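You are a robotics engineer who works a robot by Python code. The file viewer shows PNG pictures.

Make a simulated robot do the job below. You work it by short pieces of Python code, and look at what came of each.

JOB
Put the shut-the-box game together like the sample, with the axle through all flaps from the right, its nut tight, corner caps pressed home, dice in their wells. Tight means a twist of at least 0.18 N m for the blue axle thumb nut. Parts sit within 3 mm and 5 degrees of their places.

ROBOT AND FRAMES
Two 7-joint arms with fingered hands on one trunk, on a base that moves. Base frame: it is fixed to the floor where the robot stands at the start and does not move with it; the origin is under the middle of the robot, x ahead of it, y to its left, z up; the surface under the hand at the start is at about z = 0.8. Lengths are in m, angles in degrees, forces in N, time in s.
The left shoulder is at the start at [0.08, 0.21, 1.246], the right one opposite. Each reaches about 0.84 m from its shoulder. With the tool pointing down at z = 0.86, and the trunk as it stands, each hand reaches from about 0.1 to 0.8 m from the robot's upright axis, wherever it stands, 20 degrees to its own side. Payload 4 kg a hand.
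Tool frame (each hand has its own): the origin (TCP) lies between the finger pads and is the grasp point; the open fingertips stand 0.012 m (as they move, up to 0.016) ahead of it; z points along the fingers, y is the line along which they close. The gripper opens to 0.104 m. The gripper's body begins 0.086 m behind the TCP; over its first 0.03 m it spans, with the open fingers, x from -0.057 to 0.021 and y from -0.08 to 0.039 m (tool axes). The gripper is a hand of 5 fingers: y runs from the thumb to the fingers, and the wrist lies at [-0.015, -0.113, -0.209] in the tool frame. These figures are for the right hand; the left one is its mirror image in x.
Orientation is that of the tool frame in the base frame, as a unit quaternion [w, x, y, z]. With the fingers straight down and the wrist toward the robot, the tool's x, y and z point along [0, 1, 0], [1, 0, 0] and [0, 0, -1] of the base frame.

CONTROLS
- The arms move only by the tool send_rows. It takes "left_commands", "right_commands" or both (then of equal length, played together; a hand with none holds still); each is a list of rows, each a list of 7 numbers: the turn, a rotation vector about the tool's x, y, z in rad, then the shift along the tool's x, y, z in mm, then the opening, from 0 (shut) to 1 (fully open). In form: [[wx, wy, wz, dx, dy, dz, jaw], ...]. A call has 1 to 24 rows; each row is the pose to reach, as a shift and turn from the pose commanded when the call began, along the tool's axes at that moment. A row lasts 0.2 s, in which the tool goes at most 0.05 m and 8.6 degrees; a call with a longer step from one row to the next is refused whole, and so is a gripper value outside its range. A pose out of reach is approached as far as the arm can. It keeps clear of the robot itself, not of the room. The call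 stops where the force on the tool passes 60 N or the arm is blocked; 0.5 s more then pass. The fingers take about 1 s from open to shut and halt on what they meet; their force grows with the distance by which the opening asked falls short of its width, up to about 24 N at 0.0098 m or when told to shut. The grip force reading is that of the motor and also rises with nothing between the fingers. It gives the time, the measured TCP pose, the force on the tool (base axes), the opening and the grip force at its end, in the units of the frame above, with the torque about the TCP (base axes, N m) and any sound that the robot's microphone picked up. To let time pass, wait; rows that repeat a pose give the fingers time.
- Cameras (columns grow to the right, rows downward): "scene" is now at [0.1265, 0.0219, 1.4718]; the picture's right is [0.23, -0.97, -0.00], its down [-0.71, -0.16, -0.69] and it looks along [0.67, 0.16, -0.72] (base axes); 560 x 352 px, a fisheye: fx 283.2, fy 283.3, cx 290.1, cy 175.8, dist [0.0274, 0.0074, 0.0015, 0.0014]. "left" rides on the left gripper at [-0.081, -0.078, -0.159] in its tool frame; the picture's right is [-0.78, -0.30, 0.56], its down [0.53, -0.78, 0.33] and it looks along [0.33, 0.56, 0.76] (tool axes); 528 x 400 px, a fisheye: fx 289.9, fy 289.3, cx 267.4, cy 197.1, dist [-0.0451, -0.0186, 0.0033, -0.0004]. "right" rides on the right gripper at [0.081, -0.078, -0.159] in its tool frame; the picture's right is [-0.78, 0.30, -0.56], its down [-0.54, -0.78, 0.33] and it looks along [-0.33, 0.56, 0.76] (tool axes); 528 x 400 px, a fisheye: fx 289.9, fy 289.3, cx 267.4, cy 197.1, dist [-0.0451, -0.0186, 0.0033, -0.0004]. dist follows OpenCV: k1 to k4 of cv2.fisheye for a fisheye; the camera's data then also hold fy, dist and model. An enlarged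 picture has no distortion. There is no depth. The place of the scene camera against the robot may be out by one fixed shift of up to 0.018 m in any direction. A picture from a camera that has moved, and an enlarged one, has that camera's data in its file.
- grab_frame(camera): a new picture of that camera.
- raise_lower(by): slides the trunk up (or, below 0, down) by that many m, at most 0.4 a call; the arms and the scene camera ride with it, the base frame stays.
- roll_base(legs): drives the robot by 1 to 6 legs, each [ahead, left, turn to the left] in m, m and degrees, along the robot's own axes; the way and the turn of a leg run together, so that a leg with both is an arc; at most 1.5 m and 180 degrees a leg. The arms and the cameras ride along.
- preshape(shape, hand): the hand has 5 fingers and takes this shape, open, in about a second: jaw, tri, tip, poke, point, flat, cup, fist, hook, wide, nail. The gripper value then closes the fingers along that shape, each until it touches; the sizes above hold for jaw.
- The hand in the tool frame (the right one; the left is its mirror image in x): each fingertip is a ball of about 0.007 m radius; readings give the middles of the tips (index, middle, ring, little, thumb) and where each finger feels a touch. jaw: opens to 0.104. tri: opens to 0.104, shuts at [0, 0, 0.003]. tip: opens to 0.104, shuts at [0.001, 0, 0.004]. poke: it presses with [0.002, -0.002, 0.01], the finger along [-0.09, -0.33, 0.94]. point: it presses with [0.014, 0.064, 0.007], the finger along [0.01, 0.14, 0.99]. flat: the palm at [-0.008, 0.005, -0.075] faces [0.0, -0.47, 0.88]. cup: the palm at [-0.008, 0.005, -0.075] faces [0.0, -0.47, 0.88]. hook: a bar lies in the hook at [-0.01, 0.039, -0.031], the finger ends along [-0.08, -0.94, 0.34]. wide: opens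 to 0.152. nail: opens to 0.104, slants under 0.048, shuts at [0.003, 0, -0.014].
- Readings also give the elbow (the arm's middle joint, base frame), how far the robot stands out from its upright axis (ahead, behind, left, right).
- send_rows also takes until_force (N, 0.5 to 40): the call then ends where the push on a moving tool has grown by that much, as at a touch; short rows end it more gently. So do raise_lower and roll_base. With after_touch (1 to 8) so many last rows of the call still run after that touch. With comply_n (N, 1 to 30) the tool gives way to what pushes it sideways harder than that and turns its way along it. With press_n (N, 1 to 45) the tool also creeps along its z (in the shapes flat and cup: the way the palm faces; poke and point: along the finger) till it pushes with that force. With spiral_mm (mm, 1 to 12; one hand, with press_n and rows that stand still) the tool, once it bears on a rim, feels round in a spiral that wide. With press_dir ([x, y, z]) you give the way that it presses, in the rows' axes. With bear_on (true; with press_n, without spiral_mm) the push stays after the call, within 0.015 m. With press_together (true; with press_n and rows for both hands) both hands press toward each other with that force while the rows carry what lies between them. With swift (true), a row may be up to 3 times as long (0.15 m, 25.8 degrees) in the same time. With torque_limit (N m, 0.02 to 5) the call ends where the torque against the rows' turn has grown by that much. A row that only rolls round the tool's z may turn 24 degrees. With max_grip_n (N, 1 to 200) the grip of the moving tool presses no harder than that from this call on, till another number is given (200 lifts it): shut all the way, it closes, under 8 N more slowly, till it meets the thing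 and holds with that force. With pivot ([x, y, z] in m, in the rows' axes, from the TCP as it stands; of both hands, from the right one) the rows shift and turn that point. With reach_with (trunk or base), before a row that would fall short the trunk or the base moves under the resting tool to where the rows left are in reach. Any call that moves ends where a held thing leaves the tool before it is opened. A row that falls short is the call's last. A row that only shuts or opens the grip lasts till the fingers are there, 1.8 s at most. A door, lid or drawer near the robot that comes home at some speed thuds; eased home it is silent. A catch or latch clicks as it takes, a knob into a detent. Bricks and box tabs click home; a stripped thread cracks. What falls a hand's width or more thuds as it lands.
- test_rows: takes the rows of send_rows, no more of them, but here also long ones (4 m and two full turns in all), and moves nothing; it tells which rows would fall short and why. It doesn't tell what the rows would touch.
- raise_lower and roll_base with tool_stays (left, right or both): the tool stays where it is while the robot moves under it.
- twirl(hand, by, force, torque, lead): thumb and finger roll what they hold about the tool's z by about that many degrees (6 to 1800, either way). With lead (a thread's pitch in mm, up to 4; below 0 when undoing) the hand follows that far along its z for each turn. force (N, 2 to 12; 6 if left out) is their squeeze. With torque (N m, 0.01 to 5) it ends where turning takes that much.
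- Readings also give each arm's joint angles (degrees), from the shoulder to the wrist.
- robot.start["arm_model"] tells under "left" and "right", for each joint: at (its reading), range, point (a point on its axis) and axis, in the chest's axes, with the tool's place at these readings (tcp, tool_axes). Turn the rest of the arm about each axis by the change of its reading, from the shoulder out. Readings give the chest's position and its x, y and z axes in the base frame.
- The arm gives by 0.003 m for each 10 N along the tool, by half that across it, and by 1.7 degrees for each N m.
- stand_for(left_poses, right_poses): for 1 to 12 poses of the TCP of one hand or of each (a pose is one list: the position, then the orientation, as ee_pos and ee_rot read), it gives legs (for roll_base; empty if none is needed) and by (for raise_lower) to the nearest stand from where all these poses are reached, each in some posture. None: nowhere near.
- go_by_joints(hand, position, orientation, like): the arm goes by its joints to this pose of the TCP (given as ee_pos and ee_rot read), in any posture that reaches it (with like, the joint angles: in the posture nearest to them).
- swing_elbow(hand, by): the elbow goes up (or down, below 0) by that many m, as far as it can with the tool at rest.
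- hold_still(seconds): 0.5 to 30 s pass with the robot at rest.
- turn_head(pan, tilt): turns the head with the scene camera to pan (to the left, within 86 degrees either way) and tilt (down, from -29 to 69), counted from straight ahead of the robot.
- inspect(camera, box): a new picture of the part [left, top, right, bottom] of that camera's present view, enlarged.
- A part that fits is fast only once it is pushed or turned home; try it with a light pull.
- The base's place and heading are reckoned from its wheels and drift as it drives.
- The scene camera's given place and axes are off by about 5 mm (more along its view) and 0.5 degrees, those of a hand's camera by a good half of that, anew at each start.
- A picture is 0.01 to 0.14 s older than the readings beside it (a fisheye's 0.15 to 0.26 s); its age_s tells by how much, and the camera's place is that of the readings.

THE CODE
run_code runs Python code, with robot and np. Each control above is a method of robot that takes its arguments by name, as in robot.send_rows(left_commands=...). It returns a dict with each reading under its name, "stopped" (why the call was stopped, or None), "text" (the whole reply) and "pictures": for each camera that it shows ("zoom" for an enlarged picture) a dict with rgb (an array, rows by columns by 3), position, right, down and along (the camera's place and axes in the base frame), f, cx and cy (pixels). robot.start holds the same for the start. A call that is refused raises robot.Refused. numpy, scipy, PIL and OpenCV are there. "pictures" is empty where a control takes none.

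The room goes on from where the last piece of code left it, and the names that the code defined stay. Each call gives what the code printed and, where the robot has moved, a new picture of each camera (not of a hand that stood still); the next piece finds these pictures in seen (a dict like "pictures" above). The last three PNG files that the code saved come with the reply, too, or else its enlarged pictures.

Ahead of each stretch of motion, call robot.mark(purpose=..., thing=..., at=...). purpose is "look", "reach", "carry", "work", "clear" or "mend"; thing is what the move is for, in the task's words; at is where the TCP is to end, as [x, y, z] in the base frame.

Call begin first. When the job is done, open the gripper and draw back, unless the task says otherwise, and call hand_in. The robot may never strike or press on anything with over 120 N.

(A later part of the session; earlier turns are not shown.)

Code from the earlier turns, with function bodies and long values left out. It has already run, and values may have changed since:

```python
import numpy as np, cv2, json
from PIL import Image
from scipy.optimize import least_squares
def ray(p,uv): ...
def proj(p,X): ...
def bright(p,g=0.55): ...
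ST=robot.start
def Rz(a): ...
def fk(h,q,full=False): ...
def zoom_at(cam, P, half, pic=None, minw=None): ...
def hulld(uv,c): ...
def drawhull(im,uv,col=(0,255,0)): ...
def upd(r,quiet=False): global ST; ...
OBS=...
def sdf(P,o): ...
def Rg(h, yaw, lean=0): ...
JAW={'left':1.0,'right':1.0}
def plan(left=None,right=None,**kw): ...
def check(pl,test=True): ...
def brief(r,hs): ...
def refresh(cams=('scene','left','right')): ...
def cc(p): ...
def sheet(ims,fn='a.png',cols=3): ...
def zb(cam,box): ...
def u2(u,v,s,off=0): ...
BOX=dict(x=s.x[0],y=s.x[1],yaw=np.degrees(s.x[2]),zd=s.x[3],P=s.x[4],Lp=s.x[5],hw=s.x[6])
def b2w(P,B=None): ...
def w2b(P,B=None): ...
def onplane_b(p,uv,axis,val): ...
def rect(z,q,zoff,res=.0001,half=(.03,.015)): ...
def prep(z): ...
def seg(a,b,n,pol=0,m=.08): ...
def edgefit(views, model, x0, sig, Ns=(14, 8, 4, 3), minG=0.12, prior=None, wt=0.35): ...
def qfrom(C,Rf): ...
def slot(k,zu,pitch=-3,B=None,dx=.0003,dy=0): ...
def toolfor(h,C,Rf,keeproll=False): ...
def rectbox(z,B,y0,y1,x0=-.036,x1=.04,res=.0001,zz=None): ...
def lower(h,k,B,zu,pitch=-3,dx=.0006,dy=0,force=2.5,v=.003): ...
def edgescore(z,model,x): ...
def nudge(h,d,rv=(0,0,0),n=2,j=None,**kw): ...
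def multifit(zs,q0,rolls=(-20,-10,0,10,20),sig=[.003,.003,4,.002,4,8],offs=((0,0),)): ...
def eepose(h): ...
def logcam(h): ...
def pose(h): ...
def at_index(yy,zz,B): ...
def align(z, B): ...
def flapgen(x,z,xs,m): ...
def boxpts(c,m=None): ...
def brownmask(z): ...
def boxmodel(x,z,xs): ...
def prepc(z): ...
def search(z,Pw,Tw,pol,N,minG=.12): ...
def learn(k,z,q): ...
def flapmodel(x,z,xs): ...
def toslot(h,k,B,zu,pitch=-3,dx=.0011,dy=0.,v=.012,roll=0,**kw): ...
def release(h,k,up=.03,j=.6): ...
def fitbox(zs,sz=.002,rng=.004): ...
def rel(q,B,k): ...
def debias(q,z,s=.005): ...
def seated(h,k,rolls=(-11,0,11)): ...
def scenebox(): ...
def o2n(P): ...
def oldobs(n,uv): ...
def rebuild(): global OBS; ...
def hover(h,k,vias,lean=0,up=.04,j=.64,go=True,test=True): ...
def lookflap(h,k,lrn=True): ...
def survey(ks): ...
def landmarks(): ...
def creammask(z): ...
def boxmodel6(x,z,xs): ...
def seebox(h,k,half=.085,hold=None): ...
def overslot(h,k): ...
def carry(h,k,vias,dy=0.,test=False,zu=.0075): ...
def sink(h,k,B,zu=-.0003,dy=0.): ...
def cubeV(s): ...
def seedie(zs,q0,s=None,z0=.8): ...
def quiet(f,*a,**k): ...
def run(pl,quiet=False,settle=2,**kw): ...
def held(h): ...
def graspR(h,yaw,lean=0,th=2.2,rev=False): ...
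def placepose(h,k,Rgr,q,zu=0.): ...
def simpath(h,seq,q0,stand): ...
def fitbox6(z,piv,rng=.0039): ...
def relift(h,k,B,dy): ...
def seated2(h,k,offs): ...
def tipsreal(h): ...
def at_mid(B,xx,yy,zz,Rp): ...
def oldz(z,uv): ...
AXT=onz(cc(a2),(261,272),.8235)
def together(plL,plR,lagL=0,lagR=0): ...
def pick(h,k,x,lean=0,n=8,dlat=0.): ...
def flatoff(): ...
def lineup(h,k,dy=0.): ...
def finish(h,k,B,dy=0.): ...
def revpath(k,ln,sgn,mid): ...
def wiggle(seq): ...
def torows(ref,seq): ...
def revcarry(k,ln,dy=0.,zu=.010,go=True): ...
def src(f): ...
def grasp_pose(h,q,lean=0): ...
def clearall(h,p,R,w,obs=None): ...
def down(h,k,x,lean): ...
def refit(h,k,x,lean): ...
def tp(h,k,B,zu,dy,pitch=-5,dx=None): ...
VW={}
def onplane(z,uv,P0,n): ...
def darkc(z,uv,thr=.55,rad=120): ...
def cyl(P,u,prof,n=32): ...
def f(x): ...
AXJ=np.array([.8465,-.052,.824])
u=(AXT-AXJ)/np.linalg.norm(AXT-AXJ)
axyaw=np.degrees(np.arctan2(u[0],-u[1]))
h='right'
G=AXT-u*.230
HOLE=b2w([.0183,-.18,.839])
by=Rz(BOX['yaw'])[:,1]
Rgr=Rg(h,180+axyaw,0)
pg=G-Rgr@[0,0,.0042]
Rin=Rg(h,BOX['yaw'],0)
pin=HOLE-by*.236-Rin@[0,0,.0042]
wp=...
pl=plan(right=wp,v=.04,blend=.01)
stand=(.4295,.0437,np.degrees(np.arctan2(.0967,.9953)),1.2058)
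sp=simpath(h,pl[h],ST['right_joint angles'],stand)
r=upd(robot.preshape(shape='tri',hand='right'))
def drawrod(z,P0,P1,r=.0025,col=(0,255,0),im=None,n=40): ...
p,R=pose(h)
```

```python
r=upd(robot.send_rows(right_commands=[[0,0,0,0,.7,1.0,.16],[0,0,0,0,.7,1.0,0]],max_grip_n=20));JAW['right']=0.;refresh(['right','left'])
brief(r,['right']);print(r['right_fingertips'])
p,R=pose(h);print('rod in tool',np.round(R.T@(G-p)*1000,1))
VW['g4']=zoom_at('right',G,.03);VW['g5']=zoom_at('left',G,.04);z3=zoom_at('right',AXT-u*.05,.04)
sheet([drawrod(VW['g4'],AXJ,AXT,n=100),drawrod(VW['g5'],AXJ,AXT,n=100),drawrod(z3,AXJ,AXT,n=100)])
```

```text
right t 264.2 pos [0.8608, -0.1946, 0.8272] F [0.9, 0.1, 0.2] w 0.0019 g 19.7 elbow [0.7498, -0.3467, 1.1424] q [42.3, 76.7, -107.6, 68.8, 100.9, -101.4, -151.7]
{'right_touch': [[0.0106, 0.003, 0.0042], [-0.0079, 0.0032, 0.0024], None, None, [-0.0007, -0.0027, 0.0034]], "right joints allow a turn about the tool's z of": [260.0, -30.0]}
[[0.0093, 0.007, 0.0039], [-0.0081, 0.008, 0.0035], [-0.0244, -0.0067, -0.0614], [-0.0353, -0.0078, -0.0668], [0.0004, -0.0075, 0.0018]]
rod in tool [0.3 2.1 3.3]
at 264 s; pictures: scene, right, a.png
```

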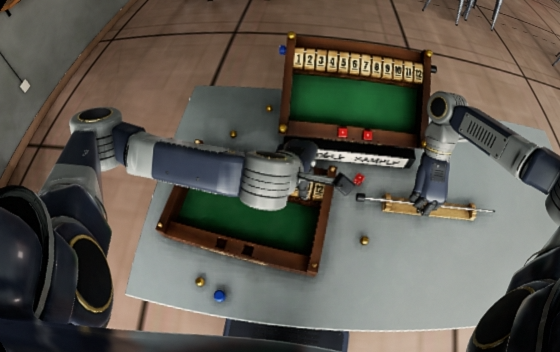

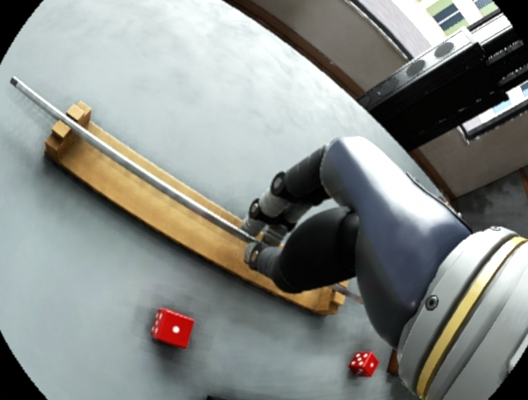

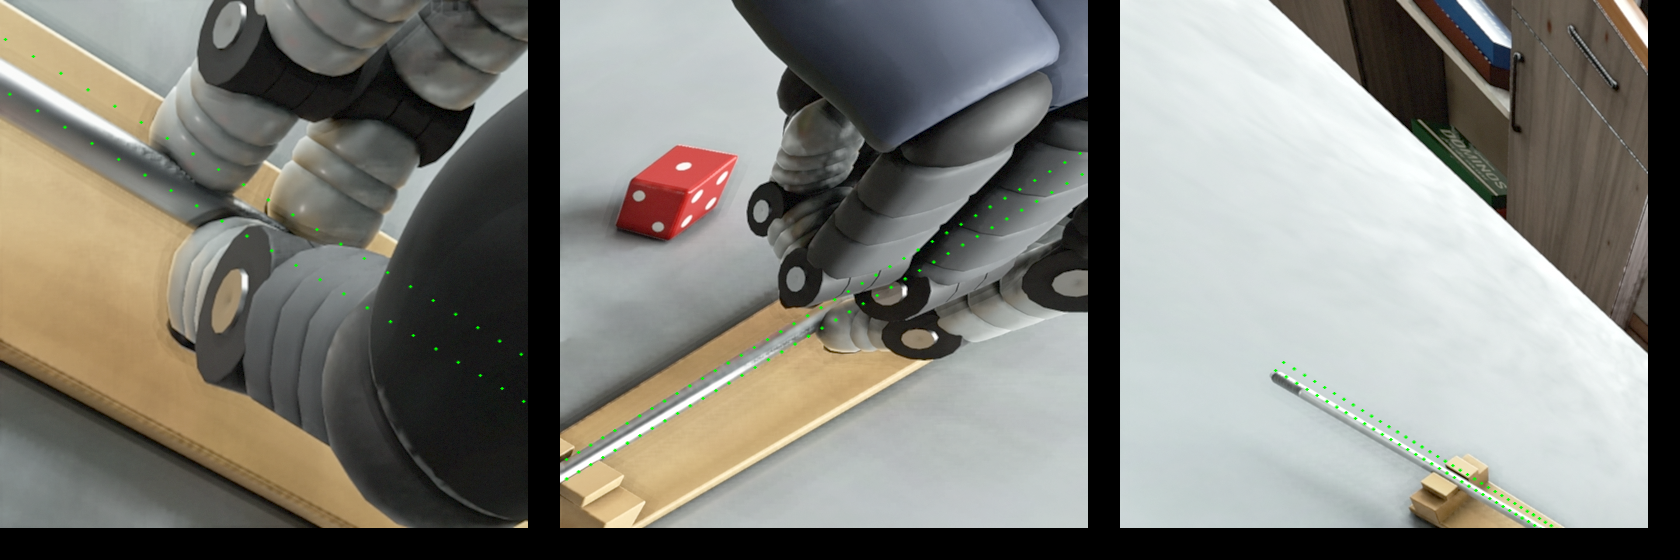

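```python
robot.mark(purpose='carry',thing='axle',at=list(pin))
T0=np.array(ST['right_ft_torque']) if 'right_ft_torque' in ST else None
ZT0=robot.inspect(camera='right',box=[0,50,88,138])['pictures']['zoom'];ZT0['cam']='right'
p,R=pose(h);AX0=(R.T@(AXT-p),R.T@(AXJ-p))
r=run(plan(right=[(p+[0,0,.036],R,0)],v=.014,ramp=1.5))
print(T0,{k:v for k,v in r.items() if 'right' in k and ('torque' in k or 'touch' in k or 'mean' in k or 'fingertips' in k)})
ZT1=robot.inspect(camera='right',box=[0,50,88,138])['pictures']['zoom'];ZT1['cam']='right'
p,R=pose(h);T_=p+R@AX0[0];J_=p+R@AX0[1]
z1=zoom_at('left',J_,.04);z2=zoom_at('scene',T_,.04)
sheet([bright(ZT0,.6),bright(ZT1,.6),drawrod(z1,J_,T_,n=100),drawrod(z2,J_,T_,n=100)],cols=2)
```

```text
right t 265.4 pos [ 0.8616 -0.197   0.846 ] err [ -1.1  -2.5 -17.4] [-0.   0.1 -0. ] F [-0.9, 0.2, 1.1] w 0.0001 g 17.1 elbow [ 0.75 -0.35  1.15] q [  43   79 -107   71  103 -103 -151]
STOPPED: stopped in row 4 (right hand): the held thing left the tool; the commanded pose is now the measured one
None {'right_wrist_torque': [0.03, 0.0, 0.0], 'right_fingertips': [[0.0089, 0.0039, 0.0036], [-0.0098, 0.0047, 0.0041], [-0.0258, -0.0063, -0.0557], [-0.0364, -0.0076, -0.061], [-0.0001, -0.0051, 0.0018]]}
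at 265 s; pictures: scene, right, a.png
```

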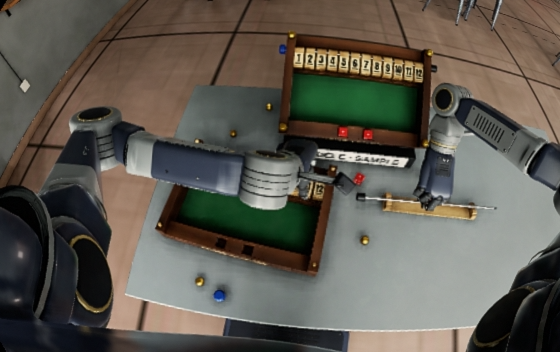

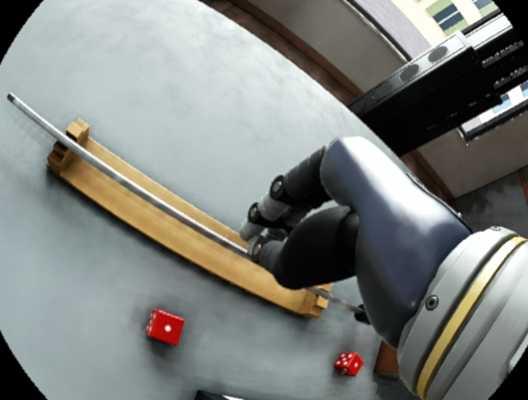

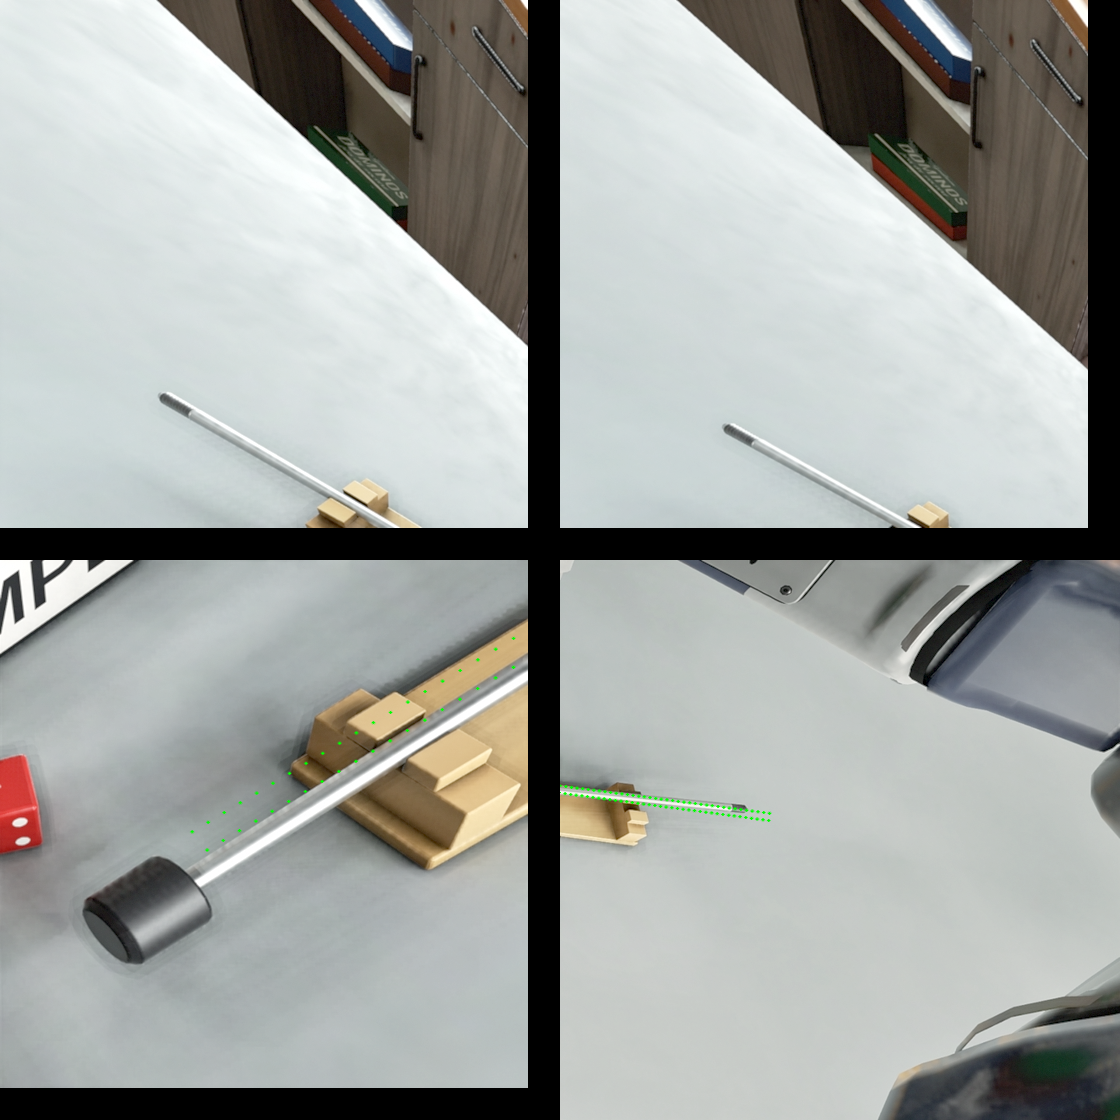

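```python
refresh();print(r['text'][:1500])
zs=[zoom_at('right',AXT-u*.075,.03),zoom_at('right',G,.03),zoom_at('scene',AXT-u*.06,.03),zoom_at('left',AXJ+u*.05,.04),zoom_at('left',G,.04),zoom_at('right',AXJ+u*.04,.04)]
sheet([drawrod(z,AXJ,AXT,n=100) for z in zs])
```

```text
clock: 265.4
left_ee_pos: [0.8329, 0.0848, 0.8785]
left_ee_rot: [0.077, 0.703, 0.707, -0.028]
left_ft_force: [0.0, 0.2, -0.7]
left_wrist_torque: [0.03, -0.01, -0.05]
left_gripper_width: 0.0658
left_grasp_force: 0.1
left_shape: tip
left_fingertips: [[0.0007, 0.0393, 0.004], [0.0091, -0.0042, -0.0477], [0.025, -0.0066, -0.0546], [0.036, -0.008, -0.0621], [0.0005, -0.0414, 0.0038]]
left_joint angles: [28.1, 65.1, -107.2, 116.0, 18.8, -79.2, 95.5]
left_elbow: [0.7037, 0.4273, 1.0837]
right_ee_pos: [0.8599, -0.1961, 0.8449]
right_ee_rot: [0.0, 0.74, -0.672, 0.002]
right_ft_force: [-0.9, 0.2, 1.1]
right_wrist_torque: [0.03, 0.0, 0.0]
right_gripper_width: 0.0001
right_grasp_force: 17.1
right_shape: tri
right_fingertips: [[0.0089, 0.0039, 0.0036], [-0.0098, 0.0047, 0.0041], [-0.0258, -0.0063, -0.0557], [-0.0364, -0.0076, -0.061], [-0.0001, -0.0051, 0.0018]]
right_joint angles: [43.0, 79.2, -107.0, 70.8, 102.9, -102.7, -150.7]
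right_elbow: [0.7502, -0.3511, 1.152]
right joints allow a turn about the tool's z of: [140.0, -30.0]
trunk travel left (down, up): [-0.579, 0.261]
robot x, y, heading: [0.427, 0.0464, 5.6]
stands out: [0.58, 0.27, 0.417, 0.492]
chest position: [0.4306, 0.0451, 1.2037]
chest axes: [[0.9953, 0.0967, -0.0028], [-0.0967, 0.9953, 0.0007], [0.0029, -0.0004, 1.0]]
head pan, tilt: [8.0, 60.0]
stopped in row 4 (right hand): the held thing left the tool; the commanded pose is now the measured one
at 265 s; pictures: a.png
```

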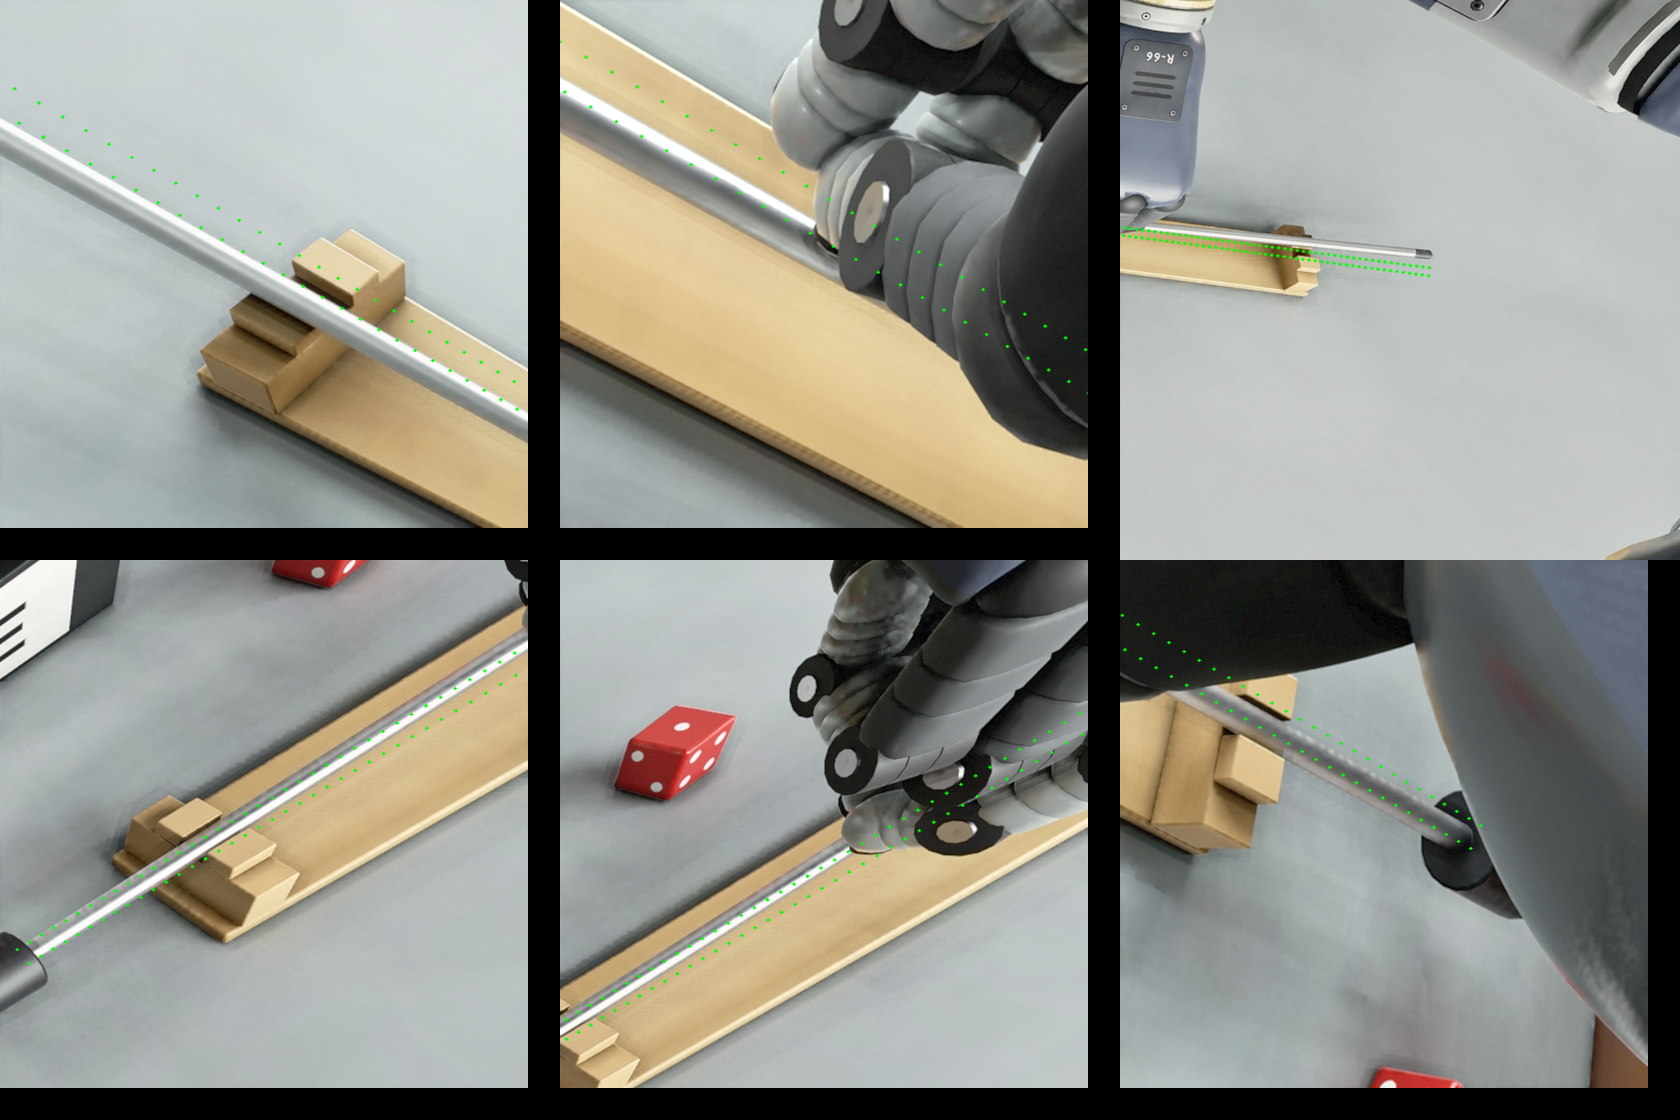

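```python
def rayline(z,uv,P0,P1):
    o,d=ray(cc(z),uv);e=(P1-P0)/np.linalg.norm(P1-P0);n=np.cross(d,e);return (P0-o)@n/np.linalg.norm(n)
obs=[(zs[0],(0,136)),(zs[0],(528,427)),(zs[1],(0,107)),(zs[1],(240,237)),(zs[2],(310,254)),(zs[2],(50,230)),(zs[3],(35,390)),(zs[3],(520,81)),(zs[4],(10,462)),(zs[4],(280,287)),(zs[5],(320,265)),(zs[5],(100,150))]
def f(x):
    P0=AXJ+[x[0],0,x[1]];P1=AXT+[x[2],0,x[3]];return [rayline(z,uv,P0,P1)*1000 for z,uv in obs]
s=least_squares(f,np.zeros(4),x_scale=.001);print(s.x*1000,np.round(s.fun,1))
J2=AXJ+[s.x[0],0,s.x[1]];T2=AXT+[s.x[2],0,s.x[3]];u2=(T2-J2)/np.linalg.norm(T2-J2);print(J2,T2,np.degrees(np.arctan2(u2[0],-u2[1])),np.degrees(np.arcsin(u2[2])))
sheet([drawrod(z,J2,T2,n=100) for z in zs])
zz=zoom_at('left',J2-u2*.008,.012);c=darkc(zz,proj(cc(zz),J2-u2*.01),.62,200)
def f(x):
    V=cyl(np.r_[x[:2],J2[2]],-u2,[(0,x[2]),(x[3]-.0015,x[2]),(x[3],x[2]-.0015)]);return hulld(proj(cc(zz),V),c[::2])
s2=least_squares(f,np.r_[J2[:2],.009,.02],x_scale=.001,loss='soft_l1',diff_step=1e-4);print(s2.x,np.abs(s2.fun).mean())
im=drawrod(zz,J2,T2,n=200);x=s2.x;drawhull(im,proj(cc(zz),cyl(np.r_[x[:2],J2[2]],-u2,[(0,x[2]),(x[3]-.0015,x[2]),(x[3],x[2]-.0015)])));Image.fromarray(im).resize((1056,1056),Image.LANCZOS).save('b.png')
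```

```text
[ 0.846  -2.9805  9.2959  4.9805] [-0.  -0.3  0.2 -0.1  0.3 -1.3 -0.1  0.5 -0.2  0.9 -0.5  0.6]
[ 0.8473 -0.052   0.821 ] [ 0.8926 -0.4239  0.829 ] 6.935853057107249 1.2174081484343886
[ 0.8474 -0.0524  0.0098  0.0199] 0.7446554812214257
at 265 s; pictures: a.png, b.png
```

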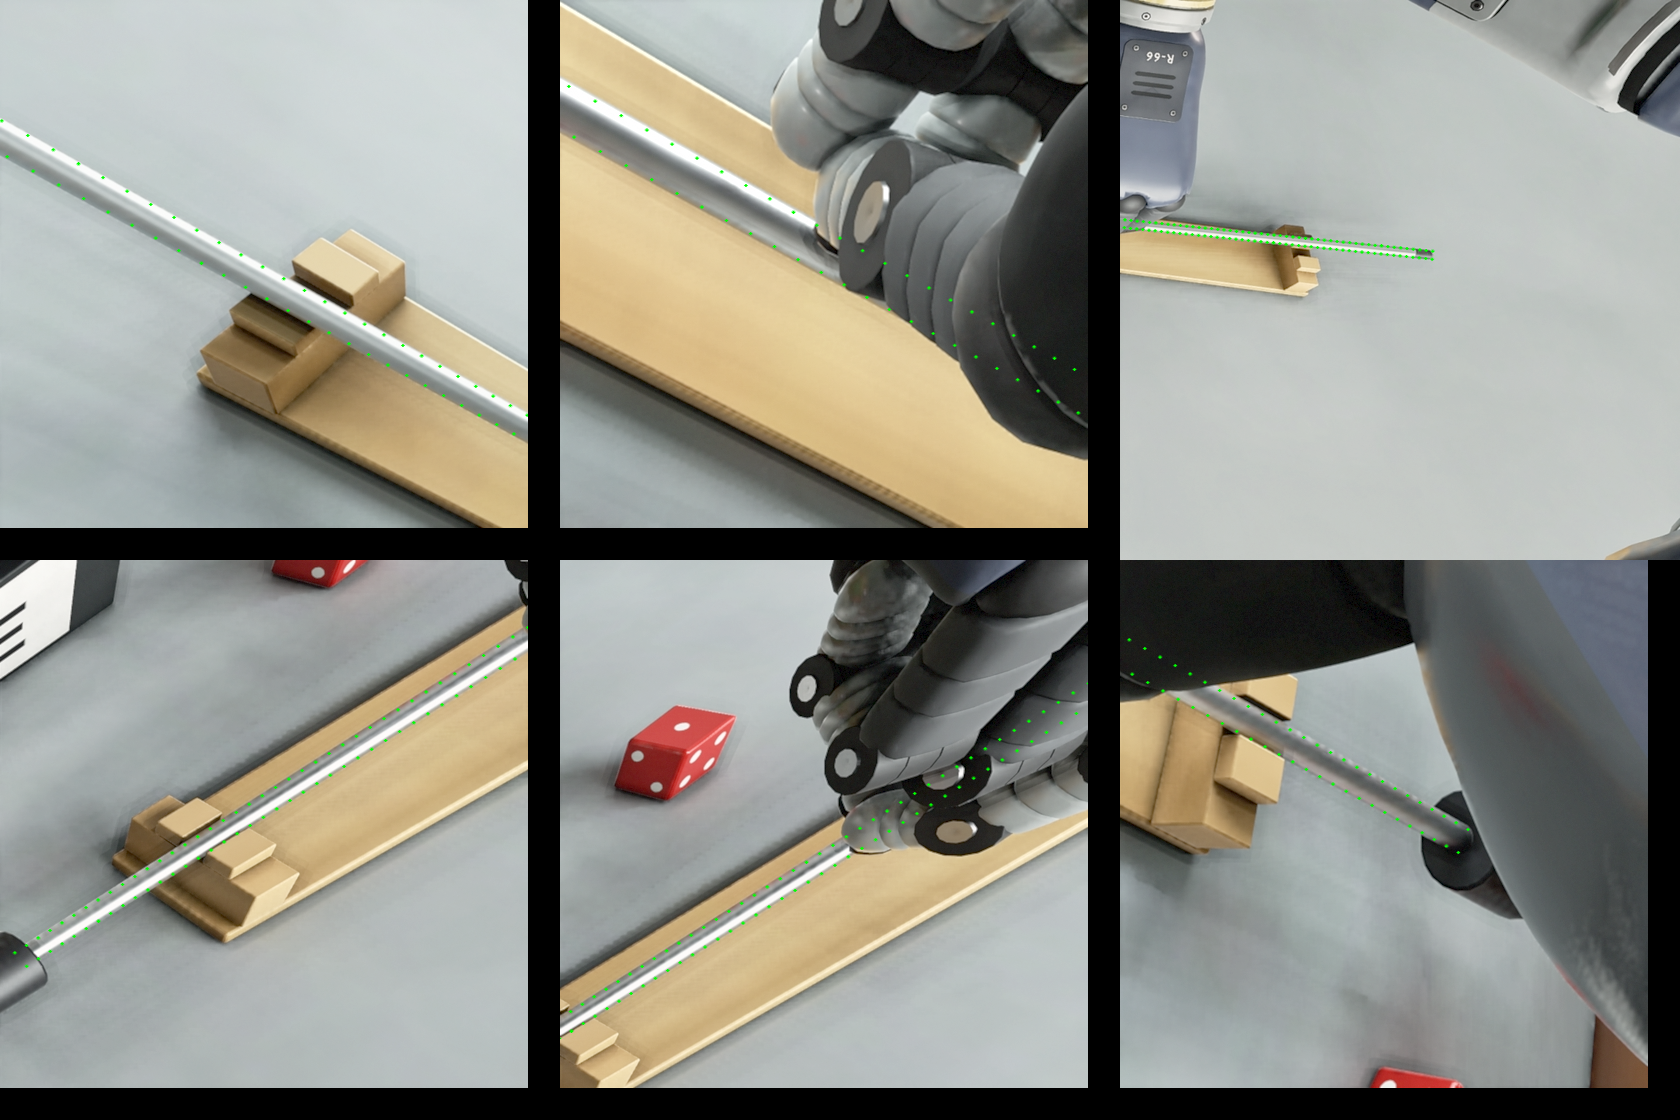

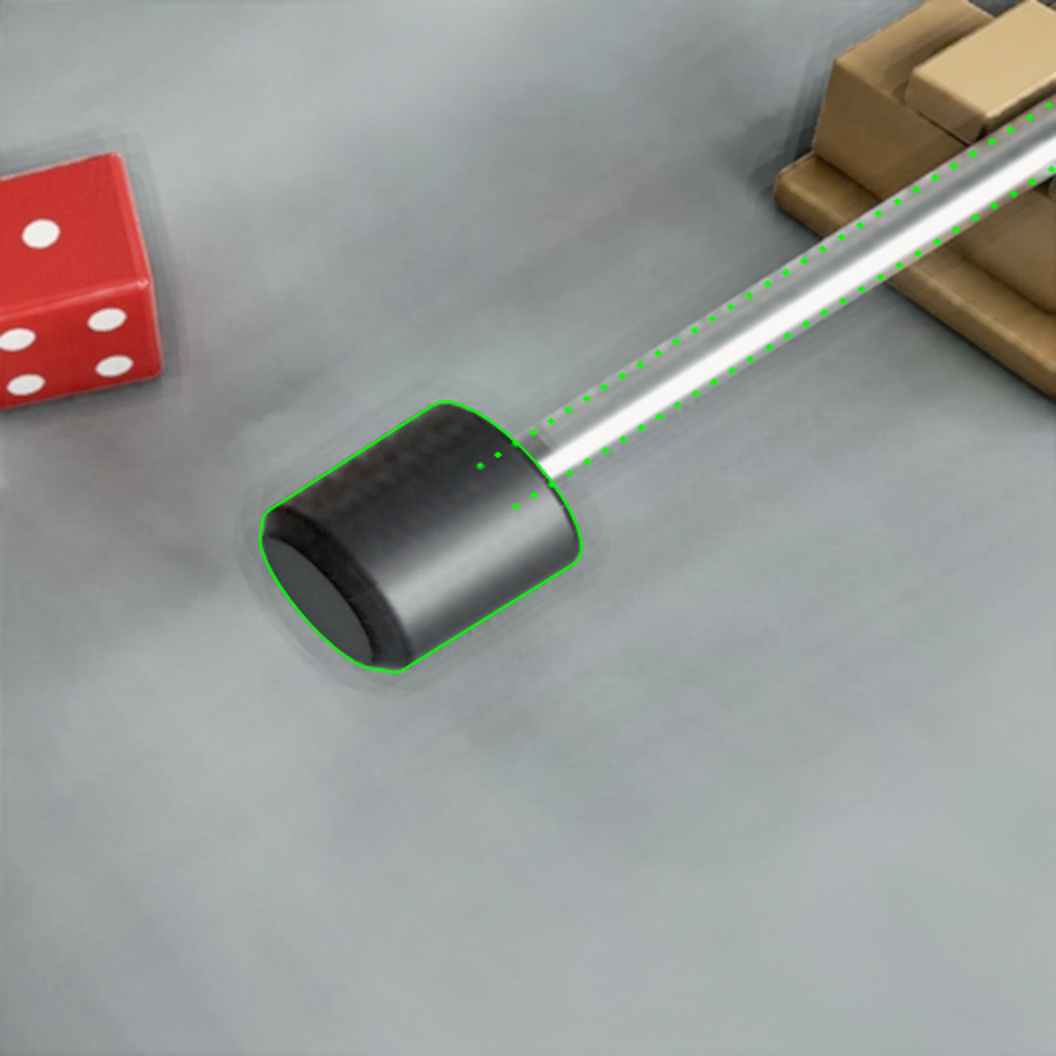

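```python
G=J2+u2*.098;G[2]=.8243;ay2=np.degrees(np.arctan2(u2[0],-u2[1]))
Rgr=Rg(h,180+ay2,1.2);pg=G-Rgr@[0,0,.0027];print(G,pg,clearall(h,pg,Rgr,.03))
robot.mark(purpose='mend',thing='axle, slipped from the first grip',at=list(pg))
p,R=pose(h)
run(plan(right=[(p*.5+pg*.5+[0,0,.011],None,.2),(pg+[0,0,.012],Rgr,.24),(pg,Rgr,.24)],v=.02,blend=.008,ramp=1.5))
p,R=pose(h);print('rod in tool',np.round(R.T@(G-p)*1000,1),eepose(h)[0],ST['right_fingertips'])
zs=[zoom_at('right',G,.035),zoom_at('left',G,.04),zoom_at('right',T2-u2*.075,.04)]
sheet([drawrod(z,J2,T2,n=100) for z in zs])
```

```text
[ 0.8592 -0.1493  0.8243] [ 0.8592 -0.1492  0.827 ] {'tip': (79, 'stand'), 'index': (37, 'table'), 'thumb': (36, 'table'), 'curl': (60, 'table'), 'palm': (59, 'scap'), 'wrist': (43, 'sample'), 'cam': (65, 'scap'), 'bracket': (84, 'scap')}
right t 267.0 pos [ 0.858  -0.1478  0.8247] err [-1.1  1.4 -2.3] [ 0.1 -0.  -0.1] F [-0.4, 0.3, 0.2] w 0.0265 g 0.2 elbow [ 0.77 -0.32  1.14] q [  36   76 -107   69  102 -101 -146]
rod in tool [ 1.6 -1.   0.4] [ 0.8575 -0.1497  0.8247] [[0.0075, 0.0196, 0.0041], [-0.0096, 0.0188, 0.0046], [-0.0249, -0.0069, -0.0554], [-0.0364, -0.0076, -0.061], [-0.0007, -0.0211, 0.0031]]
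at 267 s; pictures: scene, right, a.png
```

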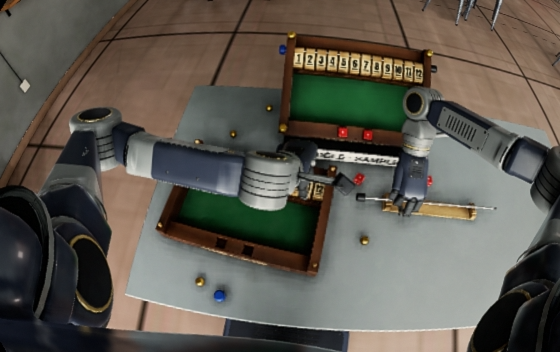

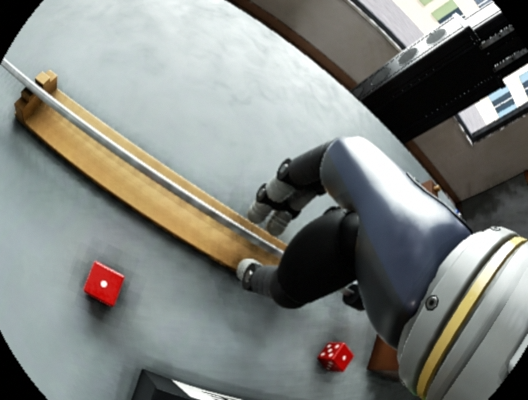

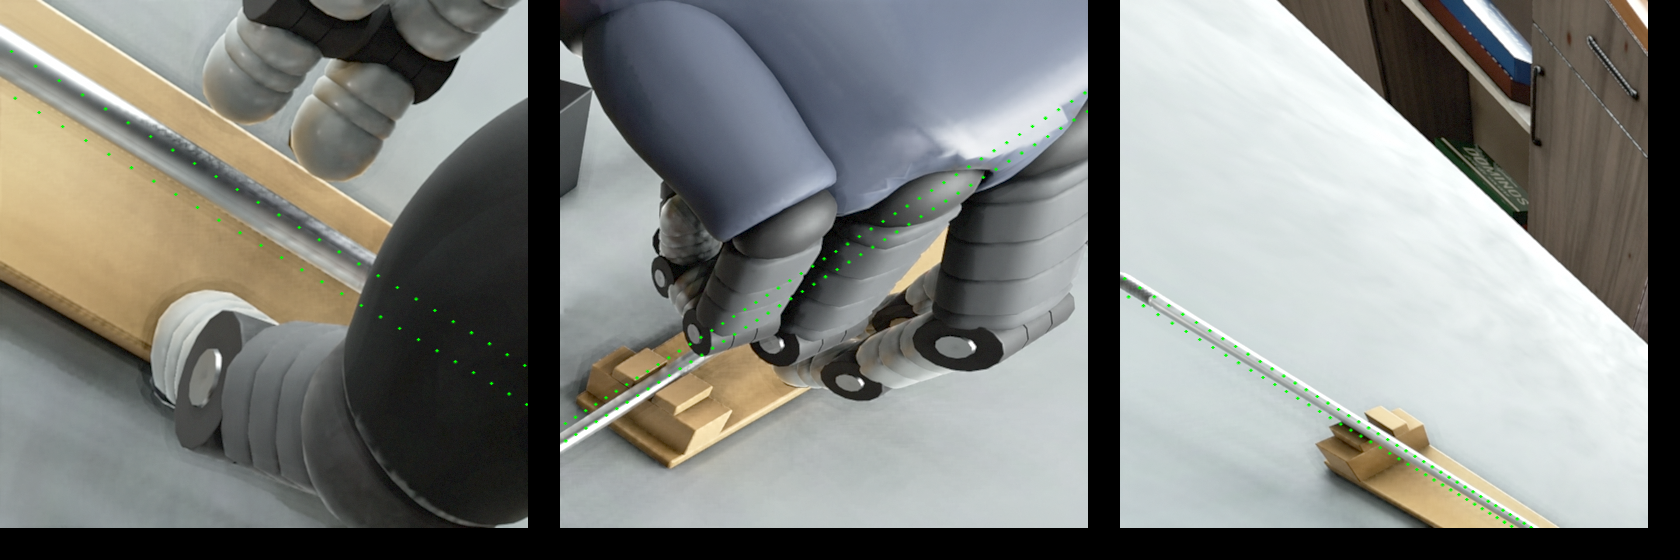

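```python
r=upd(robot.send_rows(right_commands=[[0,0,0,0,.8,-2.0,.17],[0,0,0,0,.8,-2.0,.14],[0,0,0,0,.8,-2.0,0]],max_grip_n=16));JAW['right']=0.;refresh(['right','left'])
brief(r,['right']);print(r['right_fingertips'])
p,R=pose(h);print('rod in tool',np.round(R.T@(G-p)*1000,1))
ZG0=robot.inspect(camera='right',box=[0,40,88,128])['pictures']['zoom'];ZG0['cam']='right'
zs=[zoom_at('right',G,.03),zoom_at('left',J2+u2*.02,.035),ZG0];ZL0=zs[1]
sheet([drawrod(z,J2,T2,n=100) for z in zs])
```

```text
right t 269.5 pos [0.8581, -0.1471, 0.8261] F [0.5, 0.0, -0.4] w 0.0027 g 16.0 elbow [0.7714, -0.3206, 1.136] q [35.8, 76.1, -106.9, 69.3, 102.3, -100.7, -145.8]
{'left_mean force': [0.22, -0.1, 0.24], 'right_mean force': [-0.15, 0.02, 0.14], 'right_touch': [[0.0088, 0.0031, 0.0021], [-0.0087, 0.0022, 0.0028], None, None, [0.0001, -0.003, 0.0018]], "right joints allow a turn about the tool's z of": [250.0, -40.0]}
[[0.0096, 0.0065, 0.004], [-0.0086, 0.0069, 0.0031], [-0.0247, -0.0067, -0.062], [-0.0363, -0.0079, -0.067], [0.0006, -0.008, 0.0021]]
rod in tool [0.9 0.7 2.4]
at 269 s; pictures: scene, right, a.png
```

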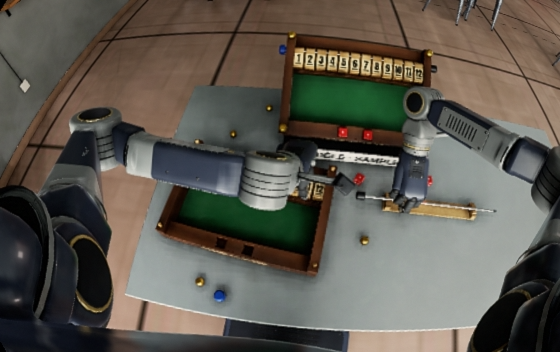

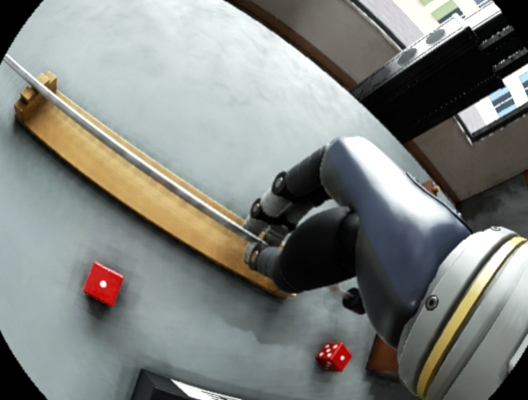

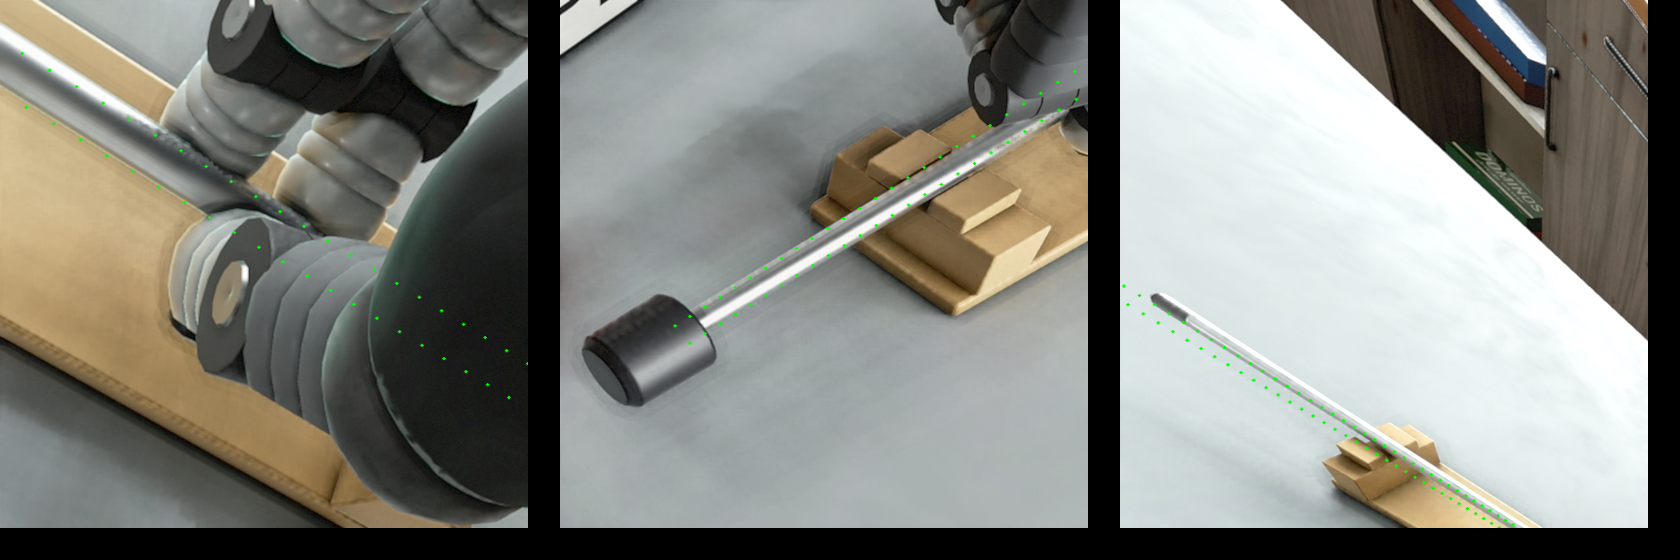

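```python
p,R=pose(h)
r=run(plan(right=[(p+[0,0,.007],R,0)],v=.003,ramp=1))
print({k:v for k,v in r.items() if 'right' in k and ('torque' in k or 'touch' in k or 'mean' in k or 'fingertips' in k)})
ZG1=robot.inspect(camera='right',box=[0,40,88,128])['pictures']['zoom'];ZG1['cam']='right'
zs=[zoom_at('right',G+[0,0,.007],.03),zoom_at('left',J2+u2*.02,.035),ZG1]
sheet([drawrod(z,J2+[0,0,.007],T2+[0,0,.007],n=100) for z in zs])
```

```text
right t 270.8 pos [ 0.8579 -0.1473  0.8354] err [-1.9  0.9  1.6] [ 0.  -0.  -0.1] F [-0.1, 0.1, -1.3] w 0.0025 g 15.8 elbow [ 0.77 -0.32  1.14] q [  36   77 -106   70  103 -102 -145]
{'right_mean force': [0.01, -0.1, -1.11], 'right_wrist_torque': [0.0, 0.02, -0.01], 'right_fingertips': [[0.0096, 0.0065, 0.004], [-0.0086, 0.0069, 0.0031], [-0.0243, -0.0054, -0.0647], [-0.0365, -0.0056, -0.0695], [0.0006, -0.008, 0.0021]], 'right_touch': [[0.0085, 0.0031, 0.0028], [-0.0091, 0.0032, 0.0042], None, None, [-0.0001, -0.0029, 0.0018]]}
at 271 s; pictures: scene, right, a.png
```

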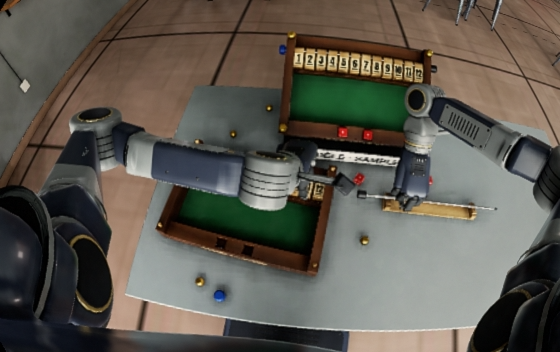

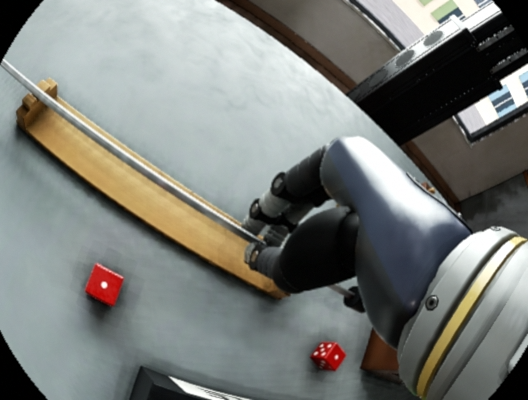

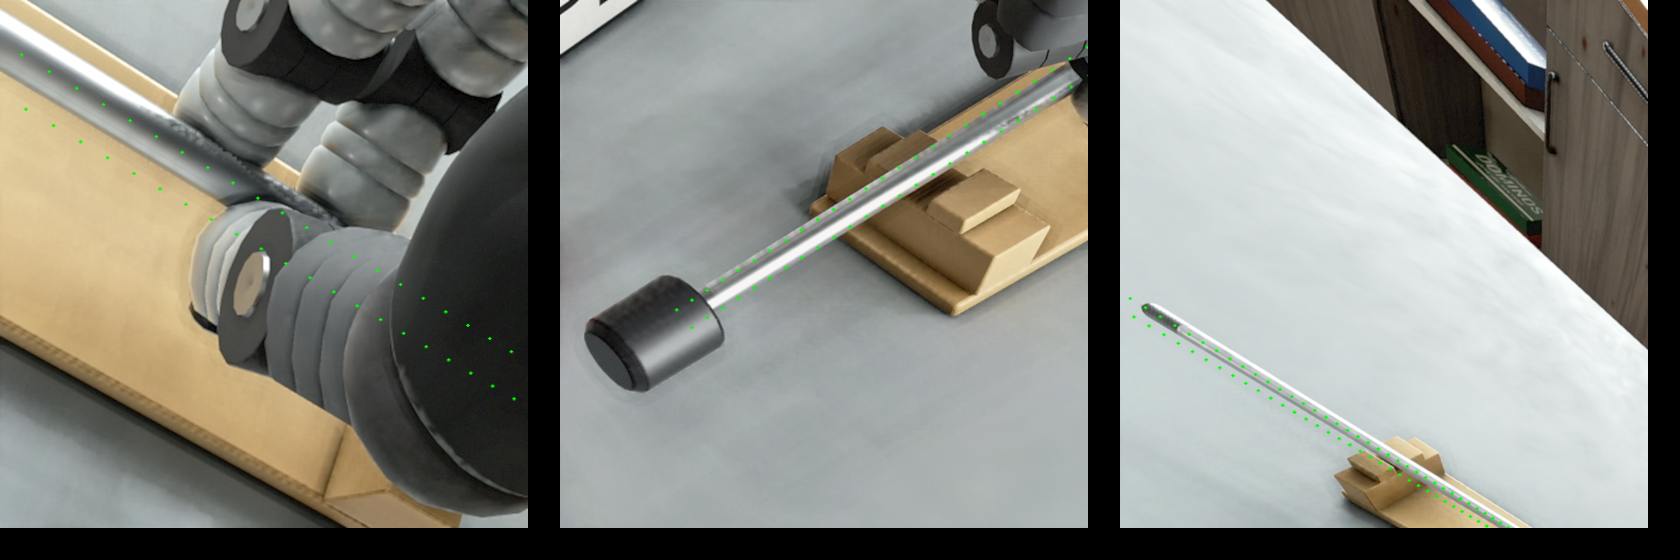

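```python
LT=.2735
Rin=Rg(h,BOX['yaw']+1.0,1.2);pin=HOLE-by*(LT+.014)+[0,0,.0025+.005]
robot.mark(purpose='carry',thing='axle',at=list(pin))
p,R=pose(h)
wp=[(p+[0,-.012,.028],R,0),([.85,-.245,.868],Rg(h,155,1.2),0),([.845,-.285,.868],Rg(h,92,1.2),0),([.85,-.285,.866],Rg(h,30,1.2),0),(pin+[0,-.006,.009],Rin,0),(pin,Rin,0)]
pl=plan(right=wp,v=.025,w=7.5,blend=.02,ramp=3);check(pl)
def rodclear(p,R):
    P=p+np.array([[s_,0,.0025] for s_ in np.linspace(-.118,LT,40)])@R.T;r_=np.where(np.linspace(-.118,LT,40)<-.095,.01,.0025)
    return min((round((sdf(P,o)-r_).min()*1000),o[0]) for o in OBS),np.round(P[-1],3).tolist()
for i,(p,R,j) in list(enumerate(pl[h]))[::3]:print(i,rodclear(p,R))
```

```text
right rows 29 clearance ((48, 'thumb', 'table'), 0)
   every row is in reach
right fingertips at the last pose, as now bent (base frame): [[0.862, -0.254, 0.842], [0.862, -0.272, 0.843], [0.851, -0.289, 0.911], [0.85, -0.301, 0.916], [0.847, -0.263, 0.844]]
0 ((25, 'table'), [0.89, -0.421, 0.842])
3 ((50, 'table'), [0.836, -0.461, 0.868])
6 ((53, 'table'), [0.728, -0.49, 0.871])
9 ((36, 'stand'), [0.642, -0.44, 0.871])
12 ((53, 'table'), [0.587, -0.362, 0.871])
15 ((53, 'table'), [0.573, -0.267, 0.871])
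18 ((52, 'table'), [0.602, -0.164, 0.87])
21 ((51, 'table'), [0.669, -0.08, 0.87])
24 ((43, 'wall'), [0.764, -0.02, 0.865])
27 ((14, 'wall'), [0.845, 0.009, 0.853])
at 271 s; pictures: scene
```

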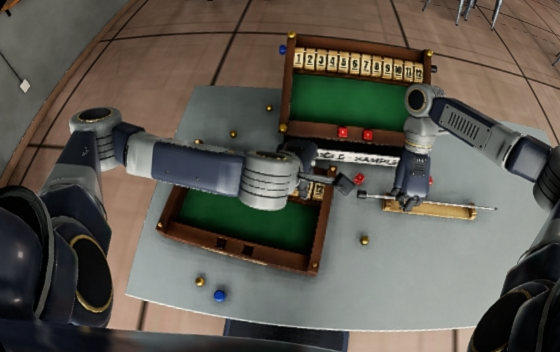

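```python
r=run(pl);print({k:v for k,v in r.items() if 'right' in k and ('torque' in k or 'touch' in k or 'mean' in k or 'fingertips' in k)})
refresh();p,R=pose(h);Tn=p+R@[LT,0,.0025];Jn=p+R@[LT-.372,0,.0025]
zs=[zoom_at('right',Tn,.02),zoom_at('left',Tn,.02),zoom_at('scene',Tn,.03),zoom_at('right',p,.03),zoom_at('left',Tn-by*.12,.05),zoom_at('scene',Jn,.03)]
sheet([drawrod(z,Jn,Tn,n=100) for z in zs])
```

```text
right t 277.8 pos [ 0.8548 -0.2628  0.8471] err [-0.3 -0.4  0.6] [-0.2  0.   0. ] F [-0.4, -0.6, -1.0] w 0.0013 g 16.3 elbow [ 0.49 -0.44  1.11] q [  99   71 -115  115   40  -45   38]
{'right_mean force': [0.17, -0.04, -0.86], 'right_wrist_torque': [-0.03, -0.03, -0.02], 'right_fingertips': [[0.0096, 0.0065, 0.004], [-0.0076, 0.0069, 0.0027], [-0.0247, -0.0033, -0.0658], [-0.0365, -0.0056, -0.0695], [-0.0005, -0.0086, 0.0025]], 'right_touch': [[0.0094, 0.0016, 0.0038], [-0.0078, 0.0028, 0.0033], None, None, [0.0004, -0.0035, 0.003]]}
at 278 s; pictures: scene, right, a.png
```

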